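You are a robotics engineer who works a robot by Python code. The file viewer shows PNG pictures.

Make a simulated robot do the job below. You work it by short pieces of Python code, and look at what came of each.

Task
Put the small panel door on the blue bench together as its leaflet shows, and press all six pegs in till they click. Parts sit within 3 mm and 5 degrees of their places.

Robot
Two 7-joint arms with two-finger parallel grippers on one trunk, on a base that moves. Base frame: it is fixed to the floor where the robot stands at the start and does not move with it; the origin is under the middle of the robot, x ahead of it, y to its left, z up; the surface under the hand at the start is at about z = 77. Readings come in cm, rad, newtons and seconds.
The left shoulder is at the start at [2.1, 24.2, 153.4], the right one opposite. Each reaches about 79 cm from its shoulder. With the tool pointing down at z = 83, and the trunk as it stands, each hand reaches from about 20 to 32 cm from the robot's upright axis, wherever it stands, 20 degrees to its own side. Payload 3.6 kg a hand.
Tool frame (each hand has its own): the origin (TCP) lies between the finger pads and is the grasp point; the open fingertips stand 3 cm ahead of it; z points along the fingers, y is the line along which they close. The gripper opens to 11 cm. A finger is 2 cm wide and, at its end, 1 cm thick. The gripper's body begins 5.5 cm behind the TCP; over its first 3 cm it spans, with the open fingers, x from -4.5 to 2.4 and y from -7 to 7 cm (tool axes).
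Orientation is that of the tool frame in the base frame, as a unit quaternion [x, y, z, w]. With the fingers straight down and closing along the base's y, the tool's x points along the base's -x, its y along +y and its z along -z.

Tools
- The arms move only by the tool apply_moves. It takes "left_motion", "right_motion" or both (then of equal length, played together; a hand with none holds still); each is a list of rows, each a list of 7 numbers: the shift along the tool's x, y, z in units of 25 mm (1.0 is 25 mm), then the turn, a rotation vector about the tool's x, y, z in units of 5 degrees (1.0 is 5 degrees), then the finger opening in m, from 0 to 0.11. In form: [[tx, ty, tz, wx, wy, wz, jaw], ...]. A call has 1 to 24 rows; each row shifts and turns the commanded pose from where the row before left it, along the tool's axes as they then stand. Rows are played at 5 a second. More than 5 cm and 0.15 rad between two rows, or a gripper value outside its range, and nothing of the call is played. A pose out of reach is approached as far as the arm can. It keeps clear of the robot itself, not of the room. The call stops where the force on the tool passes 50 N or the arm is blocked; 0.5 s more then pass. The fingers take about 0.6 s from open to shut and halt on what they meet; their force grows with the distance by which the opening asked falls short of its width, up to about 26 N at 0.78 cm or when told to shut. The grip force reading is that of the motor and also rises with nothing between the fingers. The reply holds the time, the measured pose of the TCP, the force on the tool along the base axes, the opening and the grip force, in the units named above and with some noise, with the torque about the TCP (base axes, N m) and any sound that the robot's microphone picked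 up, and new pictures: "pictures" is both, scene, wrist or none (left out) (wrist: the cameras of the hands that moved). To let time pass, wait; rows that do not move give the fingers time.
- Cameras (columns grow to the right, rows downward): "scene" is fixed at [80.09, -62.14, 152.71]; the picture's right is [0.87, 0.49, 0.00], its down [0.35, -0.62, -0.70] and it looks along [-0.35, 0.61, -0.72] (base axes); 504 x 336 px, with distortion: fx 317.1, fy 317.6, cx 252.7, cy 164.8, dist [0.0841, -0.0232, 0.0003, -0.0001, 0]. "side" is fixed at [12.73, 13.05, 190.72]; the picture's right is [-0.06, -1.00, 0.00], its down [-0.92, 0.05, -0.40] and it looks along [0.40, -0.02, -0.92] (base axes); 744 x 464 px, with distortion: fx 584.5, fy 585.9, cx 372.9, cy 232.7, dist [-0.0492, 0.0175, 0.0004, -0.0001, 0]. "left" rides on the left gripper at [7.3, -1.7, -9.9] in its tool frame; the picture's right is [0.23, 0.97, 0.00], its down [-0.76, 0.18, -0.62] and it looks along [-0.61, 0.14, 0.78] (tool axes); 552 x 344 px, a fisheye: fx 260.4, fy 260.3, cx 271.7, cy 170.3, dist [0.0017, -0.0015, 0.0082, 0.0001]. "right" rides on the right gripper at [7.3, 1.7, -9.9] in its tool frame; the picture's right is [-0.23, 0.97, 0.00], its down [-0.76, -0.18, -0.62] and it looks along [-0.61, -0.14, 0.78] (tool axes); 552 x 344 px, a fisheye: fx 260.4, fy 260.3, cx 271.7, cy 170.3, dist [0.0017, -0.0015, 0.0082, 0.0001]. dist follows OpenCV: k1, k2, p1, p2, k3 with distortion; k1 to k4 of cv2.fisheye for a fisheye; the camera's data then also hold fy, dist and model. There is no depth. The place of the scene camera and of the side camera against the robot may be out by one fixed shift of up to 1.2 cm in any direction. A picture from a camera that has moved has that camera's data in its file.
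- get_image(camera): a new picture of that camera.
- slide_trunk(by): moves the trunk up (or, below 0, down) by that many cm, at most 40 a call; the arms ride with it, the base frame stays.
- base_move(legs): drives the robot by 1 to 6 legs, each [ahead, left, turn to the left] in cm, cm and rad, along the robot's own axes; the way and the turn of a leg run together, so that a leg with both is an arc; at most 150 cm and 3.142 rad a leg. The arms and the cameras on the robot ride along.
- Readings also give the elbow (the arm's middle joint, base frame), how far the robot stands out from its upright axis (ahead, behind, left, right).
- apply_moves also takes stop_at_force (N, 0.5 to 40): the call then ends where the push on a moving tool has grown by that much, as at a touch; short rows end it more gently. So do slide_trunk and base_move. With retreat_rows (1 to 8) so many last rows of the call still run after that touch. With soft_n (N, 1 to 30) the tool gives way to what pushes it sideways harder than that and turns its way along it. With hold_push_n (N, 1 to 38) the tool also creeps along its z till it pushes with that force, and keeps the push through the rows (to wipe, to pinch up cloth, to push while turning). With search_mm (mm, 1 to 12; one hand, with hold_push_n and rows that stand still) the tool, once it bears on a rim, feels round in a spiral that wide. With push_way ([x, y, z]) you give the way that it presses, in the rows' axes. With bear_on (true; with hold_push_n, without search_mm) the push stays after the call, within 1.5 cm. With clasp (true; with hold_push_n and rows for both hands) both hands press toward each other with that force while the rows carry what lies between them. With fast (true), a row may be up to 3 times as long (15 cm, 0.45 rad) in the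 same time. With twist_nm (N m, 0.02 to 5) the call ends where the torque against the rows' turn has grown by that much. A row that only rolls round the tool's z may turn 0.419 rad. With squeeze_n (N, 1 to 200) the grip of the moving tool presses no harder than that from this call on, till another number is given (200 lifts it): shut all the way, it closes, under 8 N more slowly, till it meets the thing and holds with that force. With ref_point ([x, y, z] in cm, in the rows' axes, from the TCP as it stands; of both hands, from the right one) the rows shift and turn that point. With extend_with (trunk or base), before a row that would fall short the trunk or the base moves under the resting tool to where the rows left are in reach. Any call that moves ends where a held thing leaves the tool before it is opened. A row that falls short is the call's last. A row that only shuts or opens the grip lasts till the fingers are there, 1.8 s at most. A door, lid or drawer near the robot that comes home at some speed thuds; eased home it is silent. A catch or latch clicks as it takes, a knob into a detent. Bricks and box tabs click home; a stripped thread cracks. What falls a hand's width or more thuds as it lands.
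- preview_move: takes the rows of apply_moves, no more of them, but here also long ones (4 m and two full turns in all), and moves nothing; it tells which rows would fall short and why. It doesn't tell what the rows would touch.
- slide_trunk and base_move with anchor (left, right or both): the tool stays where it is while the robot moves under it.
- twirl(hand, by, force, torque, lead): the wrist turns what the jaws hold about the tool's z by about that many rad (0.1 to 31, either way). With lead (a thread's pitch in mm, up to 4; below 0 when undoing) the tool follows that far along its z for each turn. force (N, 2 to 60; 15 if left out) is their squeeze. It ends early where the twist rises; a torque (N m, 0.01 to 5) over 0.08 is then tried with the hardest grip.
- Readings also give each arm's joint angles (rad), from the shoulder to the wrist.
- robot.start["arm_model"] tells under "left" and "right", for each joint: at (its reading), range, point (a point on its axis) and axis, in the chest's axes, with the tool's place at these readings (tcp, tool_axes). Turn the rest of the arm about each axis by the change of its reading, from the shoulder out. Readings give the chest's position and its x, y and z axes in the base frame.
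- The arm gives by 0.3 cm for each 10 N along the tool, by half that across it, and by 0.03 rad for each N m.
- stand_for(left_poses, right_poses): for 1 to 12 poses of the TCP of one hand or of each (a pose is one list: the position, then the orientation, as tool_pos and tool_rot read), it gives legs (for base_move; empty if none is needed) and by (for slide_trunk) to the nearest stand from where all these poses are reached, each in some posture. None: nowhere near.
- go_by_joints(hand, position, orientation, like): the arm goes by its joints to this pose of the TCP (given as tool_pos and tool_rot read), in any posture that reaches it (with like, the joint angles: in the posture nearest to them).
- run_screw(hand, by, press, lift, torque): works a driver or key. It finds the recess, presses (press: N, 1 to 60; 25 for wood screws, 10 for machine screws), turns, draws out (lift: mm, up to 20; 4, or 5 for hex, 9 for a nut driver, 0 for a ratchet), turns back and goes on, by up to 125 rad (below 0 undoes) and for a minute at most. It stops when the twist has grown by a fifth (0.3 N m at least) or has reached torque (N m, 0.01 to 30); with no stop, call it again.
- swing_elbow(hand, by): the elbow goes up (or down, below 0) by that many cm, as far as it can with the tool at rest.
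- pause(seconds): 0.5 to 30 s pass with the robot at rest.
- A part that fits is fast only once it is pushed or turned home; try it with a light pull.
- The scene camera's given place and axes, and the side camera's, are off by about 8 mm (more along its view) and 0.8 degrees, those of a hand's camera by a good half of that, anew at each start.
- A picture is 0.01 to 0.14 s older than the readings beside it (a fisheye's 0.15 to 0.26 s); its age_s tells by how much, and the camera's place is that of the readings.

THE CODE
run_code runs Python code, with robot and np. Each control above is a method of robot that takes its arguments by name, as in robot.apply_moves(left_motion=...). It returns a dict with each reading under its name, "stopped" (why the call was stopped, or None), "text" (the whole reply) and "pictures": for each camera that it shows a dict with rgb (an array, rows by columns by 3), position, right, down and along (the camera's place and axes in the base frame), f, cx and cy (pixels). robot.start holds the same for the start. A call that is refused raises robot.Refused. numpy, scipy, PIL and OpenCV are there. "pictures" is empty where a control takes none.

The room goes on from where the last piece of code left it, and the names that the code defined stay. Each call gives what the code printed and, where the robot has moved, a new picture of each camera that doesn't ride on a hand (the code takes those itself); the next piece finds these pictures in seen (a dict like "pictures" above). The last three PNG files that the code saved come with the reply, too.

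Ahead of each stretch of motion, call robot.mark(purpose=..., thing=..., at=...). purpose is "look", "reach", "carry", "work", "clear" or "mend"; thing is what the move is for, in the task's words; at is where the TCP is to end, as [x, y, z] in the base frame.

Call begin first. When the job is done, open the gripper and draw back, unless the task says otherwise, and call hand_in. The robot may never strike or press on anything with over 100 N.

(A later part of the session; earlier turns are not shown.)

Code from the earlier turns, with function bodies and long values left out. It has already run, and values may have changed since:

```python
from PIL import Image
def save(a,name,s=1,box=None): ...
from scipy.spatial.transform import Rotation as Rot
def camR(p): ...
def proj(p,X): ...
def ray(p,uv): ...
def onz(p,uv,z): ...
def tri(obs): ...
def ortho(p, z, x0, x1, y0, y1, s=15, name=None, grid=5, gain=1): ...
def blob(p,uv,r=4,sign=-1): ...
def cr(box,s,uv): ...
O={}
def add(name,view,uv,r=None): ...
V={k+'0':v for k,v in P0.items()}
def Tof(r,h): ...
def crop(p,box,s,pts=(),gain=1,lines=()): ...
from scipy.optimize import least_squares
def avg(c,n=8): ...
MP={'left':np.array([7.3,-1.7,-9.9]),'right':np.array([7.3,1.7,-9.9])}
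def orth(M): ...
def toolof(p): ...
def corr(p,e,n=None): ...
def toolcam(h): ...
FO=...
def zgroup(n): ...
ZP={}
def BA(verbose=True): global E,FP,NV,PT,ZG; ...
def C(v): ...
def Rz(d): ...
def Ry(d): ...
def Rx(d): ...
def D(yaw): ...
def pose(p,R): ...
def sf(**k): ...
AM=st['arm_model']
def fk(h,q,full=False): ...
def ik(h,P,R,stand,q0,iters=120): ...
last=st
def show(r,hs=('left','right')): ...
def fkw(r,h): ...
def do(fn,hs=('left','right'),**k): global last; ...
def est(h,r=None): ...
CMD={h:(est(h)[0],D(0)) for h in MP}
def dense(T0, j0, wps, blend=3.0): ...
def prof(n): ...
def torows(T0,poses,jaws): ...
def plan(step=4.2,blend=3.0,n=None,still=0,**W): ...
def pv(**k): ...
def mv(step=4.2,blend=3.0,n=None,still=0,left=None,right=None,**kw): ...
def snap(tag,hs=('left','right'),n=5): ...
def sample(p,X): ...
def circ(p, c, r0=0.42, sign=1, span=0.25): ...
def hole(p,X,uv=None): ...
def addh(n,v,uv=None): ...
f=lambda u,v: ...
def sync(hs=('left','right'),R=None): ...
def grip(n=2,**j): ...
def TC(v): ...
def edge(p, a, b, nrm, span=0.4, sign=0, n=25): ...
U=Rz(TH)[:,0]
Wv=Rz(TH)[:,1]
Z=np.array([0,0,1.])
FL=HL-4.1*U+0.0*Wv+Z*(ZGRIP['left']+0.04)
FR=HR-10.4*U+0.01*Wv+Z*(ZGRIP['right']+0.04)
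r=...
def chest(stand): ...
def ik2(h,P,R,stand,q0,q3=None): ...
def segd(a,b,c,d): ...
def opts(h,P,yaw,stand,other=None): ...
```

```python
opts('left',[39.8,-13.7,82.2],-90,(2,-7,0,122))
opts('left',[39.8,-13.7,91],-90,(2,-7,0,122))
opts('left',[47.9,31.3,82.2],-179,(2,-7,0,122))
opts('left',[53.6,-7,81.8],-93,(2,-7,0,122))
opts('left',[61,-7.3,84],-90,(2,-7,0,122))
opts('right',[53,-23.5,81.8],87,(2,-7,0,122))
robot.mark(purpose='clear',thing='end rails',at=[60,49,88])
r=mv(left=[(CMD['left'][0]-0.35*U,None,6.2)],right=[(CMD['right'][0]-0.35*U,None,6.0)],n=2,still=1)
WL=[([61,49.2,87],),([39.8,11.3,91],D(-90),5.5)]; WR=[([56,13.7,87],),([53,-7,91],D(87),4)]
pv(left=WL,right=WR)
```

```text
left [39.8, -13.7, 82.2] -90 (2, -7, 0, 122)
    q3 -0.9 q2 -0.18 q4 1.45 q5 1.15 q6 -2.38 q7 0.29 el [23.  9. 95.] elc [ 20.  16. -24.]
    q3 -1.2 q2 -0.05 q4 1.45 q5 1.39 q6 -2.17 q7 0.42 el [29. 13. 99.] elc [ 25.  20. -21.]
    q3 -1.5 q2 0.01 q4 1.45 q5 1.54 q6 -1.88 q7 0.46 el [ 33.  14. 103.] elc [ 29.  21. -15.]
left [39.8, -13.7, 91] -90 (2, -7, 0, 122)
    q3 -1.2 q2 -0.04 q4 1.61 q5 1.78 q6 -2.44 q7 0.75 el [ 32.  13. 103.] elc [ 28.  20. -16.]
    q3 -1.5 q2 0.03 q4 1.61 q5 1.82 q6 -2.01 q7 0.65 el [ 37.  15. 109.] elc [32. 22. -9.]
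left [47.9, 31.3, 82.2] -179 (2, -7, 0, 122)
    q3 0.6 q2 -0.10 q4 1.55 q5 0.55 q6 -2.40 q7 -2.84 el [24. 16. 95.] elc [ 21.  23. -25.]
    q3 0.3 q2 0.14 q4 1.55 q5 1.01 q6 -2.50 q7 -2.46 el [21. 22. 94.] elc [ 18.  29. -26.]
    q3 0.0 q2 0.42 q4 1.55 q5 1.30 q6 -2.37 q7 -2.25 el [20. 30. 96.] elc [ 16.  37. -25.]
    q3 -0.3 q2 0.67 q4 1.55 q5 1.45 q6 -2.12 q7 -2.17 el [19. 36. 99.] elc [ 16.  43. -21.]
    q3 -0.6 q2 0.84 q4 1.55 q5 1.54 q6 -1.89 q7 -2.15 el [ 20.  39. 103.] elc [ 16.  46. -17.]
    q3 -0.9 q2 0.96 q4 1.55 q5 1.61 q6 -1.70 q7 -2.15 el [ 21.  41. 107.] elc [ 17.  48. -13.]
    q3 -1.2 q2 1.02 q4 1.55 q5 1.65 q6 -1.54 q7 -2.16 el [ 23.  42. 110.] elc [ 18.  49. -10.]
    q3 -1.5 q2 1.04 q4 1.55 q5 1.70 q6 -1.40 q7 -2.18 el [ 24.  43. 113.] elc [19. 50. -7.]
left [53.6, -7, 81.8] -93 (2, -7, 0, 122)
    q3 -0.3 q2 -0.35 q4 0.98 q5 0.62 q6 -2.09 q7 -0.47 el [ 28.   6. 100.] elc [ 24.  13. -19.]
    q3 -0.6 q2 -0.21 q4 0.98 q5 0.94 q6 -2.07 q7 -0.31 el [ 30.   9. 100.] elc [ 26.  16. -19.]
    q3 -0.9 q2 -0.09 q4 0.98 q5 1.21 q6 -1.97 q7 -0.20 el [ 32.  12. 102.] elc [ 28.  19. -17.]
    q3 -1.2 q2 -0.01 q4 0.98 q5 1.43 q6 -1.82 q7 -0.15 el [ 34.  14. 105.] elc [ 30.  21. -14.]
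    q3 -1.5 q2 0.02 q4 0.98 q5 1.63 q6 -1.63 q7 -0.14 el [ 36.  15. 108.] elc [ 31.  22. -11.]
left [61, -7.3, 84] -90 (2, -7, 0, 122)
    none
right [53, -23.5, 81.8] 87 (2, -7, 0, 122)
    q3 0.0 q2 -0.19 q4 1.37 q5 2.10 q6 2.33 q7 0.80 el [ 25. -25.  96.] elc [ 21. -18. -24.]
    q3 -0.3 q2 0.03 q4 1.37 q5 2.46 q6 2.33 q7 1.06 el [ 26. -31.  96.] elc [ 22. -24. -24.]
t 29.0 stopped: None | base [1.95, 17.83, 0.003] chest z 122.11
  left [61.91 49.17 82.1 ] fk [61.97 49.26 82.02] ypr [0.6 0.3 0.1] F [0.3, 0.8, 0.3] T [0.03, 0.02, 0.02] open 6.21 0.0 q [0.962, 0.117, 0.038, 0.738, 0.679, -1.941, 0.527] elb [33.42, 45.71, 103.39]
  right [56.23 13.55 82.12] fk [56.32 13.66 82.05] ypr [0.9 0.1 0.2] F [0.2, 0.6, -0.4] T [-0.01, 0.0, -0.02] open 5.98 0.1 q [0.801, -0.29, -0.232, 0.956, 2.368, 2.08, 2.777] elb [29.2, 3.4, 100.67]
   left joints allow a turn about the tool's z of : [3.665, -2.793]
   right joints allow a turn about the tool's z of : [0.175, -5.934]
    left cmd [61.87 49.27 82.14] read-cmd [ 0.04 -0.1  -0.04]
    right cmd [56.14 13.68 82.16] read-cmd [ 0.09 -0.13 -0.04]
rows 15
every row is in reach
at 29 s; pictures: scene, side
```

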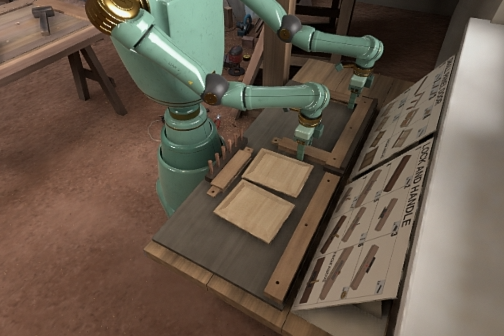

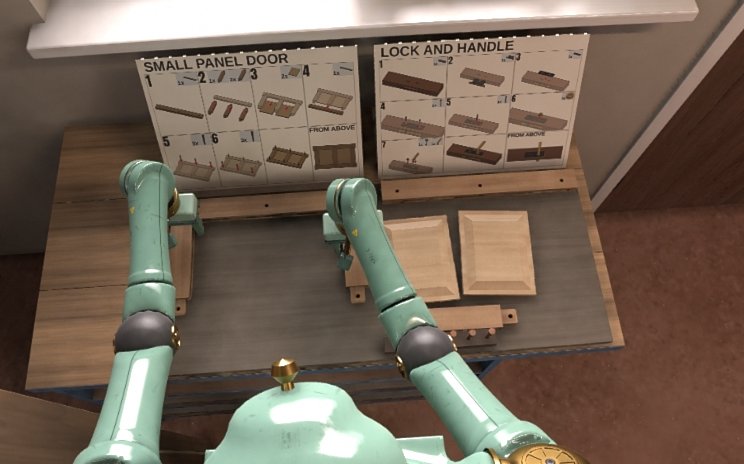

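```python
robot.mark(purpose='reach',thing='middle rail',at=[39.8,-13.7,82.1])
WL=[([61,49.2,87],),([39.8,16.4,91.5],D(-90),5.5)]; WR=[([56,13.7,87],),([53,-2,91],D(87),4)]
r=mv(left=WL,right=WR); snap('8')
if not r['stopped']:
    do('base_move',legs=[[0,-30,0]]); sync()
snap('9')
Image.fromarray(np.vstack([crop(V[v],(0,0,552,260),2.6) for v in('left8','left9')])).save('a.png')
Image.fromarray(np.vstack([crop(V[v],(0,0,552,260),2.6) for v in('right8','right9')])).save('b.png')
V['side9']=avg('side'); ortho(C('side9'),80.92,30,75,-26,56,18,'c.png',grid=2,gain=1.2);
```

```text
t 31.1 stopped: None | base [1.94, 17.83, 0.003] chest z 122.14
  left [52.21 35.45 88.82] fk [52.05 35.57 88.83] ypr [-36.8  -0.1   0.1] F [-0.6, -0.2, -0.3] T [0.01, -0.02, 0.0] open 5.84 0.1 q [0.623, -0.281, 0.098, 1.573, 0.911, -2.801, 0.49] elb [25.23, 33.94, 97.21]
  right [54.55  5.93 88.93] fk [54.43  5.96 88.92] ypr [43.2 -0.1  0.1] F [-0.1, -0.4, 0.7] T [0.01, -0.01, 0.01] open 4.95 0.0 q [0.824, 0.099, -0.553, 1.388, 2.587, 2.529, 1.943] elb [30.23, -7.82, 99.79]
   left hand out of reach, approached as far as the arm can : row 8 (row 8: the arm would meet the robot's body; short by 3.0 cm and 0.122 rad)
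   left joints allow a turn about the tool's z of : [3.491, 0.0]
   right joints allow a turn about the tool's z of : [1.571, -5.061]
    left cmd [52.21 35.45 88.82] read-cmd [0. 0. 0.]
    right cmd [54.55  5.93 88.93] read-cmd [0. 0. 0.]
left8 cam [52.09 35.55 88.77] [-3.692e+01 -2.000e-01  3.000e-02] read [52.21 35.45 88.82] [-36.83  -0.07   0.14] fk [52.05 35.57 88.83] [-3.691e+01 -2.400e-01  3.000e-02]
right8 cam [54.7   6.03 88.83] [43.29 -0.25  0.08] read [54.55  5.93 88.93] [43.18 -0.15  0.06] fk [54.43  5.96 88.92] [43.23 -0.21  0.08]
t 33.6 stopped: None | base [2.12, -11.54, 0.002] chest z 122.12
  left [52.22  5.71 88.81] fk [52.05  5.58 88.74] ypr [-37.1   0.    0. ] F [0.9, -0.6, -1.1] T [0.03, 0.0, 0.04] open 5.84 0.0 q [0.621, -0.283, 0.098, 1.573, 0.909, -2.801, 0.49] elb [25.03, 3.9, 97.06]
  right [ 54.49 -23.86  88.97] fk [ 54.4  -23.95  88.9 ] ypr [42.9 -0.1  0.1] F [-0.5, -0.4, -0.3] T [0.02, 0.02, -0.02] open 4.95 0.1 q [0.824, 0.098, -0.553, 1.388, 2.585, 2.529, 1.944] elb [29.94, -37.45, 100.2]
left9 cam [52.07  5.76 88.64] [-37.13  -0.13  -0.06] read [52.22  5.71 88.81] [-37.09   0.     0.  ] fk [52.05  5.58 88.74] [-3.714e+01 -1.200e-01 -2.000e-02]
right9 cam [ 54.51 -23.8   89.  ] [42.85 -0.22  0.11] read [ 54.49 -23.86  88.97] [42.92 -0.15  0.06] fk [ 54.4  -23.95  88.9 ] [ 4.294e+01 -2.400e-01  4.000e-02]
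at 34 s; pictures: scene, side, a.png, b.png, c.png
```

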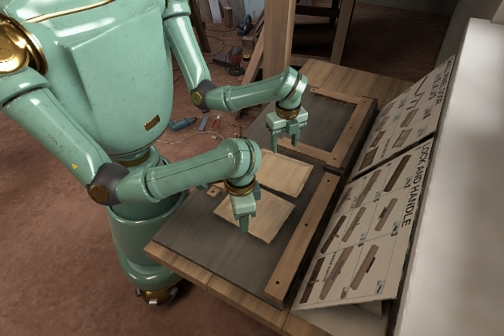

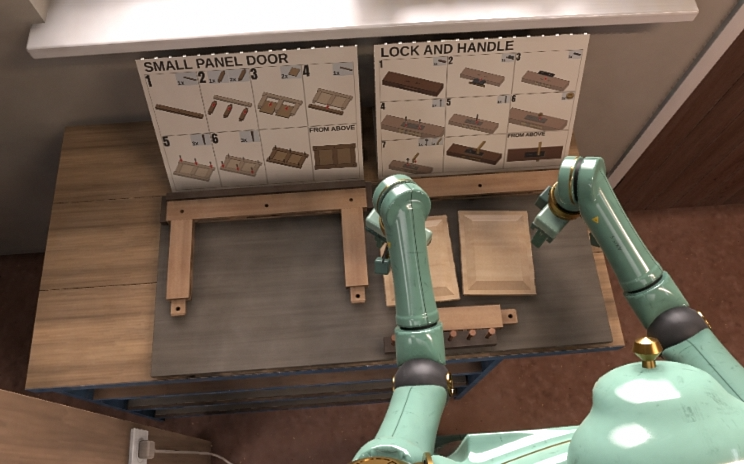

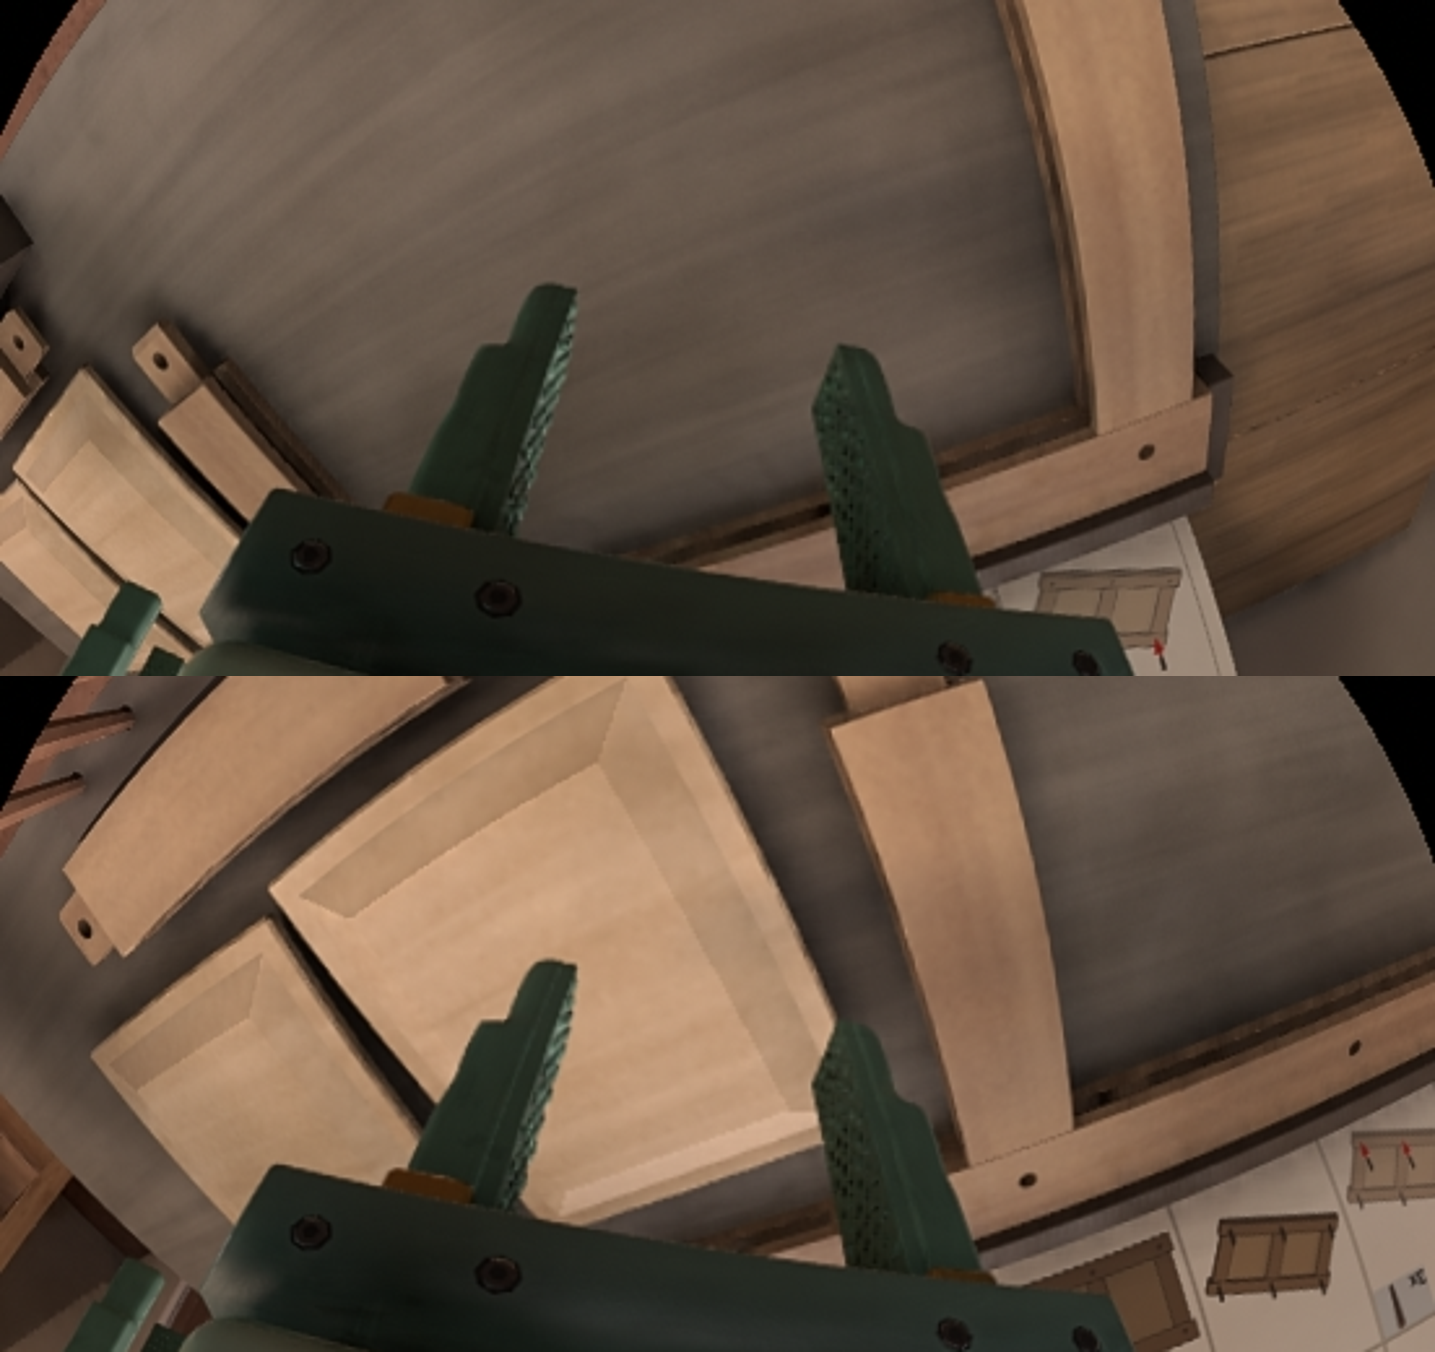

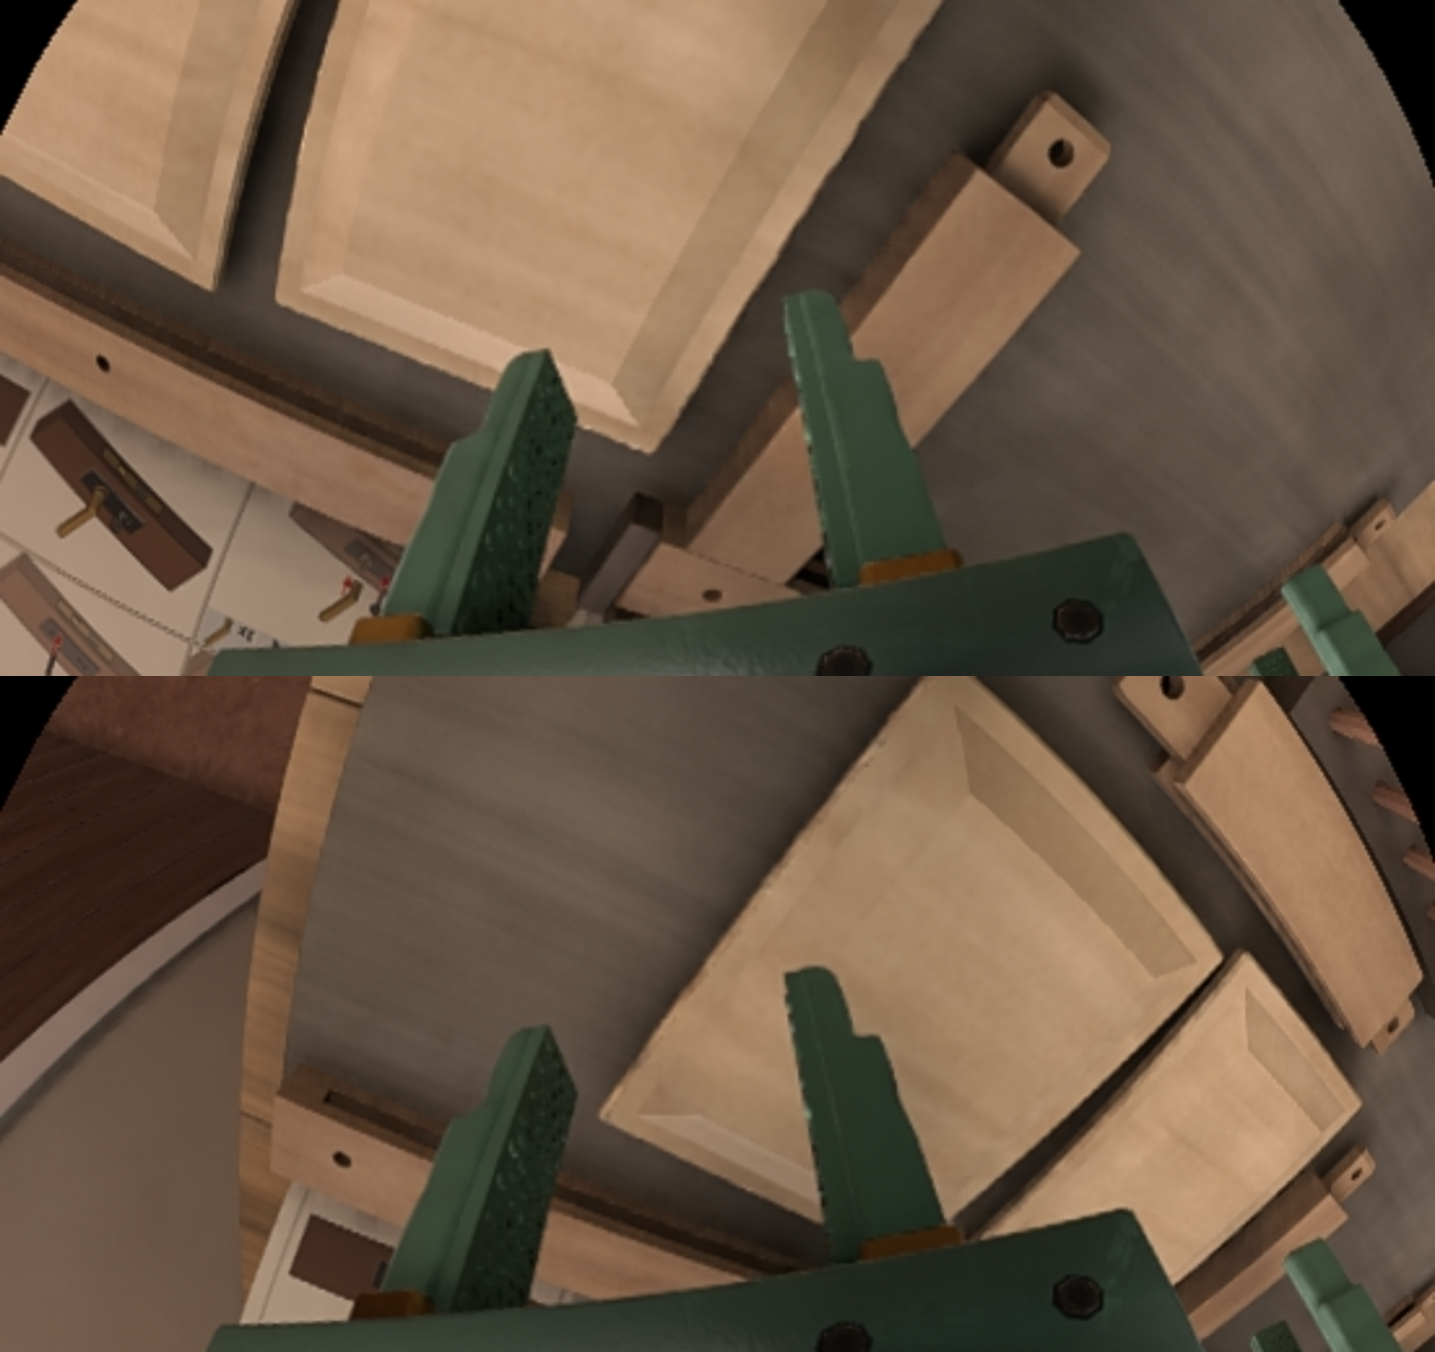

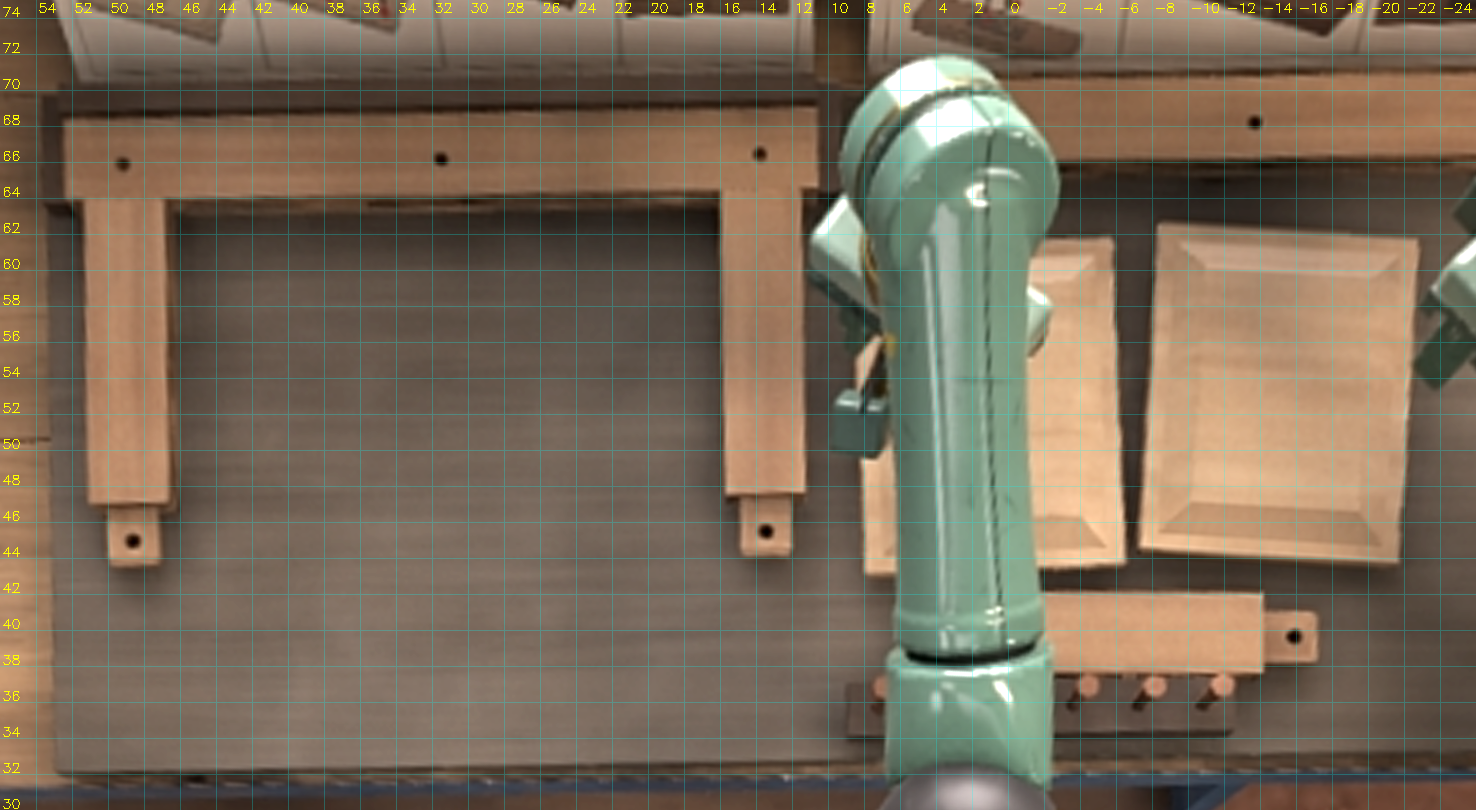

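```python
def manifold(h,P,R,r=None,q3s=np.arange(0.3,-1.7,-0.15)):
    r=r or last; b=r['robot x, y, heading']; stand=(b[0],b[1],np.degrees(b[2]),r['chest position'][2]); q=np.array(r[h+'_joint angles'])
    for q3 in q3s:
        q,e,(sh,el,wr),elc=ik2(h,P,R,stand,q,q3); print('  ',q.round(2),round(e,2),el.round(1),elc.round(1))
print(chest((2.12,-11.54,0.1,122.12))[0],last['chest position'])
manifold('left',*CMD['left']); print()
manifold('left',[50,3,85.5],D(-50)); print()
manifold('left',[39.8,-13.7,85.5],D(-90)); print()
pv(left=[([50,3,85.5],D(-50)),([44,-14,85.5],D(-90)),([39.8,-14,85.5],D(-90))],right=[([53,-32,88],D(87),4)])
for n,v,uv in [('S2M','right8',(103,363)),('S2R','right9',(342,1158)),('BL','right9',(1393,1025)),('BL','left8',(18,343)),('BR','left9',(84,929))]: addh(n,v,f(*uv))
for n in ['S1L','S1M','S1R','S2M','S2R','BR']:
    print(n,(blob(V['side9'],O[n]['side0'],4)-O[n]['side0']).round(2))
for n,uv in [('tL',O['S1L']['side0']),('tM',O['S1M']['side0']),('tR',O['S1R']['side0']),('hL',(178,308)),('hR',(358,296))]:
    add(n,'side9',uv,4); PT[n]=onz(C('side9'),O[n]['side9'],ZG[zgroup(n)])
for n,v,uv in [('tL','left8',(1146,452)),('hR','left8',(160,360)),('tR','left9',(1028,1180)),('tM','left9',(1355,1047)),('tR','right8',(712,595)),('hR','right8',(1060,152)),('hL','right8',(1379,525)),('hR','right9',(1356,1174)),('tL','left7',(665,529)),('tM','left7',(86,410)),('tM','right7',(1277,1237))]: addh(n,v,f(*uv))
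for n,v,uv in [('P2FL','right8',(215,291)),('P1FR','right8',(275,298)),('P1FL','right8',(652,454)),('P2FR','right9',(600,1117)),('P2NL','right9',(1222,958)),('P1NR','right9',(1246,952)),('P1NL','right9',(1361,1106)),('P1NR','left9',(268,890)),('P2NR','left9',(91,1055))]:
    print(n,v,(f(*uv)-proj(C(v),PT[n])).round(1)); add(n,v,f(*uv))
BA()
```

```text
[  6.20993026 -11.53286172 122.12      ] [6.18, -11.86, 122.12]
   [ 0.66 -0.38  0.3   1.57  0.44 -2.57  0.1 ] 5.09 [25.7  1.9 98.3] [ 22.1  13.4 -21.4]
   [ 0.63 -0.34  0.15  1.56  0.76 -2.72  0.37] 0.0 [25.2  2.7 97.6] [ 21.7  14.2 -22.2]
   [ 0.62 -0.21  0.    1.56  1.11 -2.84  0.67] 1.26 [25.4  6.3 96.6] [ 22.1  17.8 -23.1]
   [ 0.63 -0.07 -0.15  1.56  1.41 -2.84  0.91] 3.94 [26.  10.2 96.3] [ 22.7  21.7 -23.3]
   [ 0.66  0.07 -0.3   1.56  1.53 -2.84  0.98] 0.46 [26.6 13.9 96.7] [ 23.3  25.4 -22.9]
   [ 0.71  0.19 -0.45  1.56  1.59 -2.7   0.99] 0.01 [27.5 17.3 97.8] [ 24.1  28.8 -21.7]
   [ 0.77  0.3  -0.6   1.56  1.63 -2.53  0.98] 0.0 [28.5 20.3 99.4] [ 24.9  31.8 -20. ]
   [ 0.85  0.39 -0.75  1.56  1.66 -2.38  0.96] 0.0 [ 29.5  22.6 101.3] [ 25.6  34.1 -17.9]
   [ 0.93  0.46 -0.9   1.56  1.69 -2.23  0.94] 0.0 [ 30.5  24.5 103.4] [ 26.3  36.  -15.7]
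   [ 1.03  0.51 -1.05  1.56  1.72 -2.1   0.92] 0.0 [ 31.4  25.8 105.6] [ 27.   37.3 -13.4]
   [ 1.12  0.55 -1.2   1.56  1.74 -1.97  0.9 ] 0.0 [ 32.3  26.8 107.9] [ 27.6  38.3 -11.1]
   [ 1.22  0.58 -1.35  1.56  1.77 -1.84  0.88] 0.0 [ 33.1  27.4 110.1] [28.2 38.9 -8.8]
   [ 1.33  0.59 -1.5   1.56  1.8  -1.73  0.86] 0.0 [ 33.9  27.7 112.4] [28.7 39.2 -6.4]
   [ 1.43  0.59 -1.65  1.56  1.83 -1.61  0.83] 0.0 [ 34.6  27.7 114.7] [29.2 39.2 -4.1]

   [ 0.56 -0.38  0.3   1.61  0.24 -2.39 -0.26] 10.83 [23.2  1.9 96.6] [ 19.8  13.4 -23.3]
   [ 0.53 -0.38  0.15  1.58  0.5  -2.5  -0.04] 2.79 [22.4  1.5 96.4] [ 19.1  13.  -23.7]
   [ 0.52 -0.29  0.    1.58  0.79 -2.62  0.2 ] 0.0 [22.5  3.7 95.5] [ 19.3  15.2 -24.5]
   [ 0.53 -0.15 -0.15  1.58  1.06 -2.69  0.43] 0.01 [23.1  7.6 94.9] [ 20.   19.1 -25.1]
   [ 0.56 -0.01 -0.3   1.58  1.27 -2.68  0.59] 0.0 [24.  11.5 95. ] [ 20.9  23.  -24.9]
   [ 0.61  0.12 -0.45  1.58  1.39 -2.6   0.68] 0.01 [25.2 15.1 95.8] [ 22.   26.6 -24. ]
   [ 0.68  0.23 -0.6   1.58  1.47 -2.47  0.72] 0.01 [26.5 18.2 97.2] [ 23.1  29.7 -22.4]
   [ 0.76  0.32 -0.75  1.58  1.53 -2.34  0.73] 0.0 [27.8 20.7 98.9] [ 24.2  32.2 -20.5]
   [ 0.84  0.4  -0.9   1.58  1.57 -2.2   0.73] 0.0 [ 29.1  22.7 101. ] [ 25.3  34.2 -18.3]
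   [ 0.94  0.46 -1.05  1.58  1.61 -2.07  0.73] 0.0 [ 30.4  24.2 103.1] [ 26.3  35.7 -16. ]
   [ 1.04  0.5  -1.2   1.58  1.64 -1.94  0.72] 0.0 [ 31.5  25.3 105.4] [ 27.2  36.8 -13.7]
   [ 1.14  0.53 -1.35  1.58  1.67 -1.82  0.71] 0.0 [ 32.6  25.9 107.7] [ 28.   37.4 -11.3]
   [ 1.24  0.54 -1.5   1.58  1.71 -1.7   0.7 ] 0.0 [ 33.7  26.3 110. ] [28.8 37.7 -8.9]
   [ 1.35  0.54 -1.65  1.58  1.74 -1.58  0.68] 0.0 [ 34.6  26.3 112.3] [29.5 37.7 -6.4]

   [ 0.49 -0.38  0.3   1.69  0.51 -2.84  2.98] 81.42 [21.6  1.9 95.8] [ 18.4  13.4 -24.4]
   [ 0.37 -0.38  0.15  1.69  0.69 -2.84  2.98] 85.42 [18.1  1.5 94.4] [ 15.1  13.  -26.1]
   [ 0.3  -0.38  0.    1.7   0.83 -2.84  2.98] 89.61 [16.2  1.  94. ] [ 13.2  12.6 -26.8]
   [ 0.29 -0.38 -0.15  1.66  0.97 -2.83  2.98] 94.82 [16.1  0.6 94.1] [ 13.1  12.2 -26.7]
   [ 0.18 -0.38 -0.3   1.72  0.35 -2.51 -0.43] 14.85 [12.8  0.2 93.5] [  9.9  11.8 -27.6]
   [ 0.27 -0.38 -0.45  1.67  0.74 -2.65 -0.08] 4.56 [15.  -0.1 94.1] [ 12.   11.4 -26.8]
   [ 0.37 -0.3  -0.6   1.66  1.11 -2.78  0.26] 0.0 [17.8  1.9 94.1] [ 14.8  13.5 -26.5]
   [ 0.48 -0.16 -0.75  1.66  1.36 -2.76  0.46] 0.0 [21.   5.8 94.2] [ 18.   17.3 -26. ]
   [ 0.6  -0.05 -0.9   1.66  1.47 -2.63  0.53] 0.0 [24.3  8.9 95.3] [ 21.1  20.4 -24.5]
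   [ 0.73  0.04 -1.05  1.66  1.54 -2.46  0.55] 0.01 [27.3 11.4 97.2] [ 23.9  22.8 -22.3]
   [ 0.86  0.1  -1.2   1.66  1.58 -2.29  0.56] 0.01 [30.1 13.1 99.6] [ 26.3  24.6 -19.6]
   [ 0.99  0.14 -1.35  1.66  1.61 -2.12  0.55] 0.0 [ 32.5  14.2 102.3] [ 28.5  25.7 -16.6]
   [ 1.12  0.16 -1.5   1.66  1.65 -1.95  0.54] 0.0 [ 34.6  14.8 105.3] [ 30.2  26.2 -13.4]
   [ 1.25  0.16 -1.65  1.66  1.68 -1.77  0.52] 0.0 [ 36.4  14.8 108.6] [31.6 26.2 -9.9]

rows 10
every row is in reach
S2M right8 [-0.2  1.3] 0.39 0.01
S2R right9 [-1.  -0.2] 0.4 0.014
BL right9 [-0.8 -0.6] 0.42 0.023
BL left8 [ 0.5 -0.4] 0.41 0.022
BR left9 [ 0.7 -0.5] 0.43 0.01
S1L [ 0.28 -0.47]
S1M [ 0.27 -0.32]
S1R [ 0.27 -0.47]
S2M [0.06 0.  ]
S2R [-1.82  7.19]
BR [-0.04 -0.01]
tL left8 [ 0.3 -0.2] 0.4 0.015
hR left8 [ 0.7 -0.7] 0.42 0.01
tR left9 [-0.8 -0.5] 0.38 0.016
tM left9 [-0.8  0.4] 0.39 0.017
tR right8 [0.9 7.5] 0.41 0.107
hR right8 [0.1 0.9] 0.43 0.009
hL right8 [-7.2 -5.9] 0 0
hR right9 [-4.5 -3.9] 0 0
tL left7 [3.3 0.1] 0.4 0.017
tM left7 [2.2 0.1] 0.39 0.012
tM right7 [ 0.8 -0.7] 0.39 0.013
P2FL right8 [0.2 0.9]
P1FR right8 [-1.6 -0.2]
P1FL right8 [-0.4  1.2]
P2FR right9 [-1.2 -0.5]
P2NL right9 [-0.5 -1. ]
P1NR right9 [-0.  -1.6]
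P1NL right9 [-0.3  0.1]
P1NR left9 [ 0.2 -0.7]
P2NR left9 [ 0.3 -0.6]
cost 173.79075373823912 252
scene [-0.71 -0.17  0.28] [-0.07  0.15  0.08] +- [0.27 0.28 0.22] [0.15 0.15 0.13]
side [ 0.12  0.3  -0.8 ] [-0.59  0.34  0.14] +- [0.34 0.4  0.2 ] [0.19 0.16 0.07]
left [ 0.18 -0.07 -0.84] [-0.16 -0.07 -0.26] +- [0.03 0.1  0.15] [0.12 0.09 0.07]
right [ 0.81 -0.38  0.18] [-0.14 -0.4   0.08] +- [0.03 0.1  0.15] [0.12 0.09 0.07]
z [80.99 80.22 80.16 86.28] [0.18 0.17 0.17 0.24] finger [ 0.95 -0.1   3.02] [0.02 0.04 0.16]
left0 [ 0.02  0.01 -0.02] [-0.0001  0.0001  0.0003]
right0 [ 0.04  0.03 -0.02] [-0.0015 -0.0003  0.0008]
left2 [ 0.04 -0.04  0.03] [-0.0002 -0.0004 -0.0031]
right2 [-0.04  0.02 -0.13] [-0.0006  0.0023 -0.0005]
left3 [-0.06  0.02  0.  ] [0.0003 0.0001 0.0012]
right3 [-0.01 -0.01 -0.04] [-0.0021  0.0012 -0.0011]
right4 [-0.   -0.1  -0.01] [-0.0001  0.0004 -0.0006]
left5 [ 0.04  0.06 -0.  ] [ 0.0001 -0.0002  0.0009]
right5 [-0.07  0.07 -0.02] [-0.0028  0.0009 -0.0006]
left7 [ 0.01 -0.06  0.04] [-0.0005 -0.0001  0.    ]
right7 [ 0.02 -0.02  0.  ] [-0.     -0.     -0.0004]
left8 [-0.02  0.02 -0.01] [ 0.0003  0.     -0.0003]
right8 [-0.02 -0.2   0.1 ] [0.0129 0.001  0.0022]
left9 [0.   0.06 0.08] [ 0.0002 -0.0005  0.0007]
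right9 [ 0.05  0.05 -0.01] [ 0.0029 -0.001   0.0007]
S1L [65.77 49.3  80.99] [0.08 0.09 0.18] maxres 0.2
S1M [66.06 31.61 80.99] [0.07 0.05 0.18] maxres 0.2
S1R [66.35 13.88 80.99] [0.07 0.05 0.18] maxres 0.2
S2L [67.93  4.   80.99] [0.07 0.05 0.18] maxres 1.0
S2M [ 68.17 -13.71  80.98] [0.08 0.05 0.18] maxres 0.4
S2R [ 68.41 -31.45  80.98] [0.09 0.06 0.18] maxres 0.3
AL [38.23 40.58 80.22] [0.06 0.07 0.17] maxres 0.2
BL [39.81  4.74 80.23] [0.06 0.05 0.17] maxres 0.4
BR [ 39.8  -16.1   80.22] [0.06 0.06 0.17] maxres 0.1
CF [ 58.02 -26.2   80.22] [0.08 0.05 0.17] maxres 0.2
CN [ 37.26 -26.51  80.22] [0.08 0.08 0.17] maxres 0.0
P1FL [61.53  8.58 80.16] [0.08 0.07 0.17] maxres 1.0
P1FR [61.99 -5.79 80.18] [0.08 0.06 0.17] maxres 1.3
P1NR [43.99 -6.67 80.15] [0.06 0.05 0.17] maxres 0.6
P2FL [62.85 -8.51 80.15] [0.08 0.06 0.17] maxres 1.0
P2FR [ 61.99 -23.05  80.16] [0.09 0.06 0.17] maxres 0.3
P2NL [44.82 -7.48 80.15] [0.06 0.05 0.17] maxres 0.9
P2NR [ 43.89 -21.89  80.15] [0.07 0.05 0.17] maxres 1.2
G1 [35.58  7.21 86.28] [0.09 0.08 0.24] maxres 0.4
G2 [35.63  3.63 86.28] [0.09 0.09 0.24] maxres 0.2
G3 [3.561e+01 4.000e-02 8.628e+01] [0.09 0.1  0.24] maxres 0.3
G4 [35.66 -3.53 86.28] [0.09 0.11 0.24] maxres 0.0
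G5 [35.64 -7.09 86.28] [0.09 0.12 0.24] maxres 0.1
G6 [ 35.68 -10.66  86.28] [0.1  0.14 0.24] maxres 0.2
AR [38.55 19.82 80.22] [0.06 0.05 0.17] maxres 0.1
P1NL [43.39  7.94 80.16] [0.07 0.08 0.17] maxres 0.9
tL [65.85 49.3  80.99] [0.1  0.08 0.18] maxres 0.3
tM [66.15 31.61 80.98] [0.09 0.08 0.18] maxres 0.4
tR [66.55 13.9  80.99] [0.11 0.08 0.18] maxres 7.7
hL [45.11 48.83 80.2 ] [0.09 0.11 0.18] maxres 3.5
hR [45.64 13.53 80.21] [0.06 0.06 0.17] maxres 3.4
at 34 s; pictures: scene, side
```

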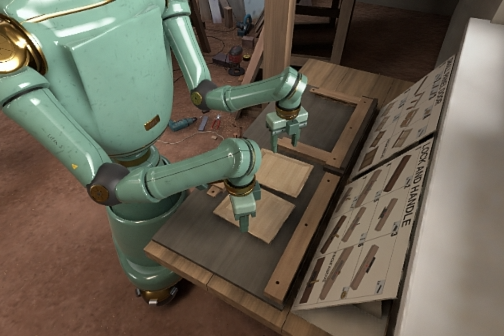

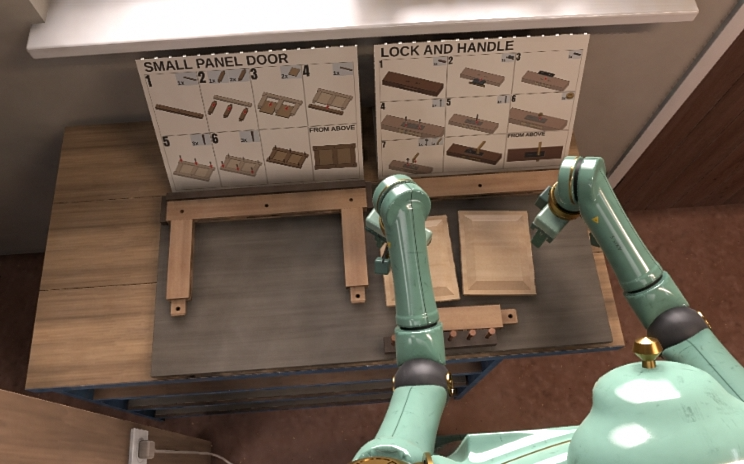

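```python
O['tR'].pop('right8'); O['hL'].pop('right8'); O['hR'].pop('right9')
def BA(verbose=()):
    global E,PT,NV,ZG,FP
    cams=['scene','side','left','right']; names=[n for n in O if len(O[n])>=2 or zgroup(n) is not None]
    hv=[v for v in V if V[v]['cam'] in MP and any(v in O[n] for n in names)]
    X0=[PT[n] if n in PT else tri([(C(v),uv) for v,uv in O[n].items()])[0] for n in names]
    x0=np.concatenate([np.ravel([E[c] for c in cams]),np.zeros(6*len(hv)),ZG,FP,np.ravel(X0)])
    def un(x):
        e=dict(zip(cams,x[:24].reshape(4,6))); k=24+6*len(hv); nv=dict(zip(hv,x[24:k].reshape(-1,6)))
        return e,nv,x[k:k+4],x[k+4:k+7],dict(zip(names,x[k+7:].reshape(-1,3)))
    byv={v:[n for n in names if v in O[n]] for v in V}; byv={v:l for v,l in byv.items() if l}
    def f(x):
        e,nv,zg,fp,pt=un(x); r=[]
        for c in cams:
            r+=list(e[c][:3]/(0.4 if c in MP else 0.8))+list(e[c][3:]/(0.006 if c in MP else 0.01))
        for v in hv: r+=list(nv[v][:3]/0.05)+list(nv[v][3:]/0.001)
        for v,l in byv.items():
            q=corr(V[v],e[V[v]['cam']],nv.get(v))
            d=proj(q,np.array([pt[n] for n in l]))-np.array([O[n][v] for n in l])
            sg=np.array([0.7 if n[0] in 'PG' else 0.3 for n in l])[:,None]
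            r+=list((d/sg).ravel())
        for n in names:
            g=zgroup(n)
            if g is not None: r.append((pt[n][2]-zg[g])/0.02)
        tc={h:corr(toolcam(h),e[h]) for h in MP}
        for h,sx,sy,op,uv in FO: r+=list((proj(tc[h],[sx*fp[0],sy*(op/2-fp[1]),fp[2]])-uv)/0.6)
        r+=[(fp[0]-1)/0.1,(fp[1]-0)/0.1,(fp[2]-3)/0.1,(zg[0]-ZP[0])/ZP[1]]
        return np.array(r)
    s=least_squares(f,x0,loss='cauchy',f_scale=3,x_scale='jac')
    E,NV,ZG,FP,PT=un(s.x); sd=np.sqrt(np.abs(np.diag(np.linalg.pinv(s.jac.T@s.jac)))); Es,_,Zs,Fs,Ps=un(sd)
    print('cost',s.cost,len(s.fun)-len(s.x))
    for c in cams: print(c,E[c][:3].round(2),np.degrees(E[c][3:]).round(2))
    print('z',ZG.round(2),Zs.round(2),'finger',FP.round(2),Fs.round(2))
    for n in names:
        m=max(np.abs(proj(C(v),PT[n])-O[n][v]).max() for v in O[n])
        if n[0] in verbose or m>1.5: print(n,PT[n].round(2),Ps[n].round(2),'maxres',m.round(1))
ZP=(80.72,0.08); BA('thBPG')
def ok(r): return not (r['stopped'] or any('out of reach' in k for k in r))
robot.mark(purpose='reach',thing='middle rail',at=[39.8,-13.7,82.1])
r=mv(left=[([52,4.5,85.6],D(-50))],right=[([54,-27,88.5],D(58),4.6)])
```

```text
cost 59.297653264764506 247
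scene [-0.59  0.    0.28] [-0.05  0.1   0.11]
side [ 0.38  0.11 -0.76] [-0.7   0.23  0.13]
left [ 0.17 -0.11 -0.7 ] [-0.07 -0.04 -0.27]
right [ 0.86 -0.42  0.36] [-0.02 -0.54  0.01]
z [80.78 80.07 79.97 86.07] [0.07 0.08 0.08 0.19] finger [ 0.95 -0.07  3.09] [0.02 0.03 0.08]
BL [39.86  4.67 80.06] [0.04 0.04 0.08] maxres 0.1
BR [ 39.84 -16.13  80.07] [0.05 0.05 0.08] maxres 0.1
P1FL [61.53  8.58 79.97] [0.07 0.06 0.08] maxres 0.7
P1FR [62.04 -5.79 79.98] [0.06 0.05 0.08] maxres 1.0
P1NR [44.02 -6.71 79.96] [0.05 0.05 0.08] maxres 0.8
P2FL [62.91 -8.52 79.97] [0.07 0.06 0.08] maxres 1.1
P2FR [ 62.03 -23.07  79.97] [0.08 0.06 0.08] maxres 0.4
P2NL [44.86 -7.5  79.97] [0.05 0.05 0.08] maxres 0.9
P2NR [ 43.94 -21.89  79.97] [0.05 0.05 0.08] maxres 1.5
G1 [35.63  7.16 86.07] [0.09 0.08 0.2 ] maxres 0.4
G2 [35.68  3.57 86.07] [0.09 0.1  0.2 ] maxres 0.2
G3 [ 3.566e+01 -2.000e-02  8.607e+01] [0.09 0.11 0.2 ] maxres 0.3
G4 [35.71 -3.6  86.07] [0.09 0.12 0.2 ] maxres 0.0
G5 [35.69 -7.17 86.07] [0.09 0.13 0.2 ] maxres 0.1
G6 [ 35.73 -10.75  86.07] [0.1  0.15 0.2 ] maxres 0.2
P1NL [43.44  7.91 79.97] [0.06 0.08 0.08] maxres 0.4
tL [65.93 49.32 80.78] [0.06 0.05 0.08] maxres 0.1
tM [66.21 31.6  80.78] [0.05 0.05 0.07] maxres 0.2
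tR [66.47 13.8  80.78] [0.07 0.05 0.08] maxres 0.2
hL [45.12 48.94 80.07] [0.08 0.08 0.08] maxres 0.0
hR [45.69 13.49 80.07] [0.04 0.04 0.08] maxres 0.1
t 34.8 stopped: None | base [2.12, -11.5, 0.002] chest z 122.18
  left [52.01  4.5  85.59] fk [52.05  4.59 85.69] ypr [-50.1   0.    0. ] F [-0.1, 0.7, -0.3] T [-0.05, 0.01, -0.01] open 5.51 0.0 q [0.583, -0.155, -0.07, 1.51, 0.967, -2.623, 0.298] elb [24.79, 7.54, 96.05]
  right [ 53.88 -27.05  88.52] fk [ 53.91 -26.98  88.54] ypr [57.7 -0.2 -0.1] F [0.0, 0.3, -0.2] T [0.0, 0.04, -0.02] open 4.59 0.1 q [0.792, 0.18, -0.538, 1.449, 2.63, 2.529, 1.663] elb [29.3, -40.0, 99.56]
   left joints allow a turn about the tool's z of : [3.665, -0.524]
   right joints allow a turn about the tool's z of : [1.92, -4.712]
    left cmd [52.   4.5 85.6] read-cmd [ 0.01  0.   -0.01]
    right cmd [ 54.  -27.   88.5] read-cmd [-0.12 -0.05  0.02]
at 35 s; pictures: scene, side
```

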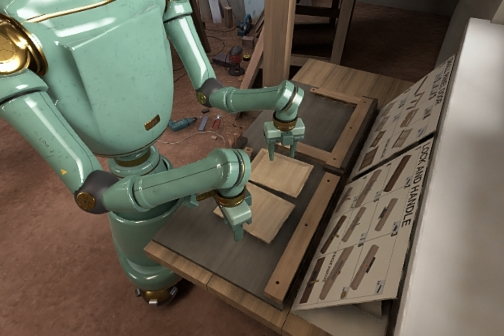

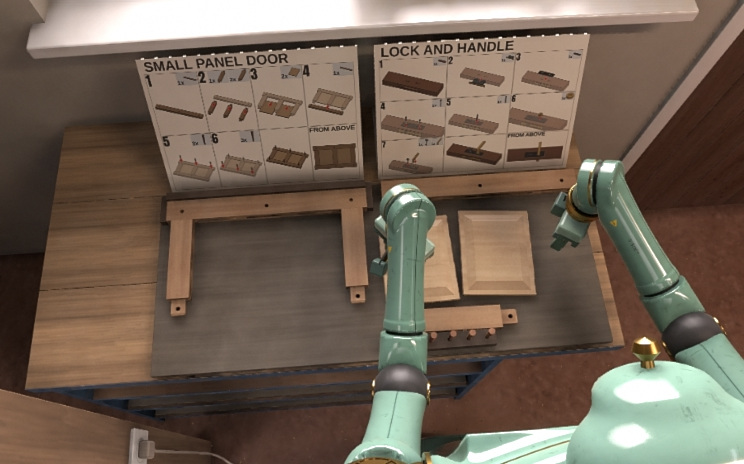

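```python
r=do('swing_elbow',hs=('left',),hand='left',by=5)
WL=[([45,-13.9,85.6],D(-90.05),5.4),([39.85,-13.9,85.6],)]; WR=[([53,-32,88],D(87),4)]
pv(left=WL,right=WR,blend=2)
```

```text
t 36.2 stopped: None | base [2.12, -11.5, 0.002] chest z 122.15
  left [52.07  4.51 85.64] fk [52.07  4.52 85.73] ypr [-50.1  -0.2  -0.1] F [1.4, -0.7, 0.3] T [-0.04, 0.02, 0.0] open 5.51 0.1 q [0.819, 0.368, -0.78, 1.511, 1.536, -2.25, 0.646] elb [29.06, 21.8, 100.44]
rows 9
every row is in reach
at 36 s; pictures: scene, side
```

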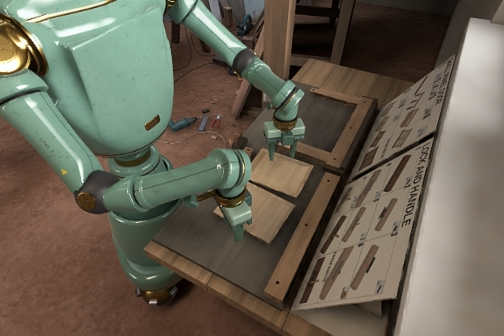

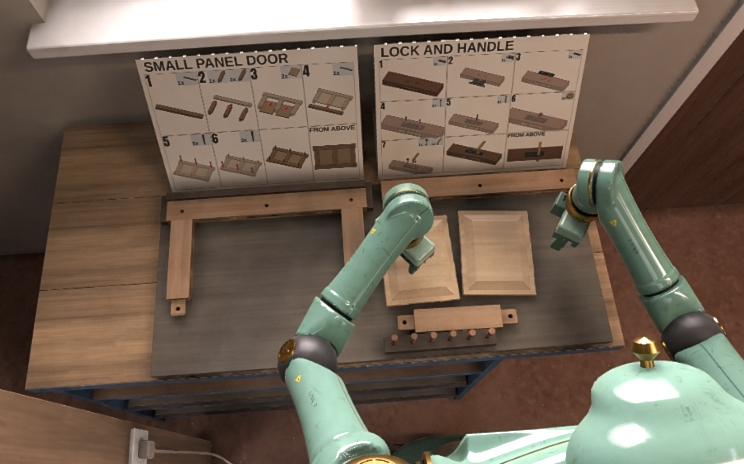

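```python
r=mv(left=WL,right=WR,blend=2)
snap('10')
Image.fromarray(np.vstack([crop(V[v],(0,0,552,260),2.6) for v in('left10','right10')])).save('a.png')
ortho(C('left10'),80.75,32,47,-21,-5,70,'b.png',grid=1,gain=1.3);
```

```text
t 38.5 stopped: None | base [2.12, -11.5, 0.002] chest z 122.18
  left [ 39.86 -14.03  85.88] fk [ 39.83 -14.04  85.72] ypr [-90.1   0.    0.2] F [0.6, 0.0, 0.0] T [-0.03, -0.02, -0.01] open 5.51 0.0 q [0.794, 0.072, -1.121, 1.67, 1.56, -2.386, 0.565] elb [28.82, 11.83, 98.49]
  right [ 52.98 -31.84  87.94] fk [ 53.05 -32.03  88.08] ypr [87.  -0.2  0.1] F [-0.6, -0.1, 0.1] T [0.02, 0.01, -0.01] open 4.01 0.1 q [0.735, 0.283, -0.476, 1.522, 2.655, 2.541, 1.082] elb [27.82, -43.1, 98.72]
   left joints allow a turn about the tool's z of : [3.491, -2.443]
   right joints allow a turn about the tool's z of : [2.618, -4.189]
    left cmd [ 39.85 -13.9   85.6 ] read-cmd [ 0.01 -0.13  0.28]
    right cmd [ 53. -32.  88.] read-cmd [-0.02  0.16 -0.06]
left10 cam [ 39.88 -13.9   85.6 ] [-9.002e+01 -2.000e-02  2.200e-01] read [ 39.86 -14.03  85.88] [-90.08   0.     0.16] fk [ 39.83 -14.04  85.72] [-9.004e+01 -4.000e-02  2.000e-01]
right10 cam [ 53.06 -31.98  88.01] [ 8.688e+01 -2.400e-01  1.000e-02] read [ 52.98 -31.84  87.94] [87.   -0.24  0.09] fk [ 53.05 -32.03  88.08] [ 8.688e+01 -1.900e-01 -8.000e-02]
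at 38 s; pictures: scene, side, a.png, b.png
```

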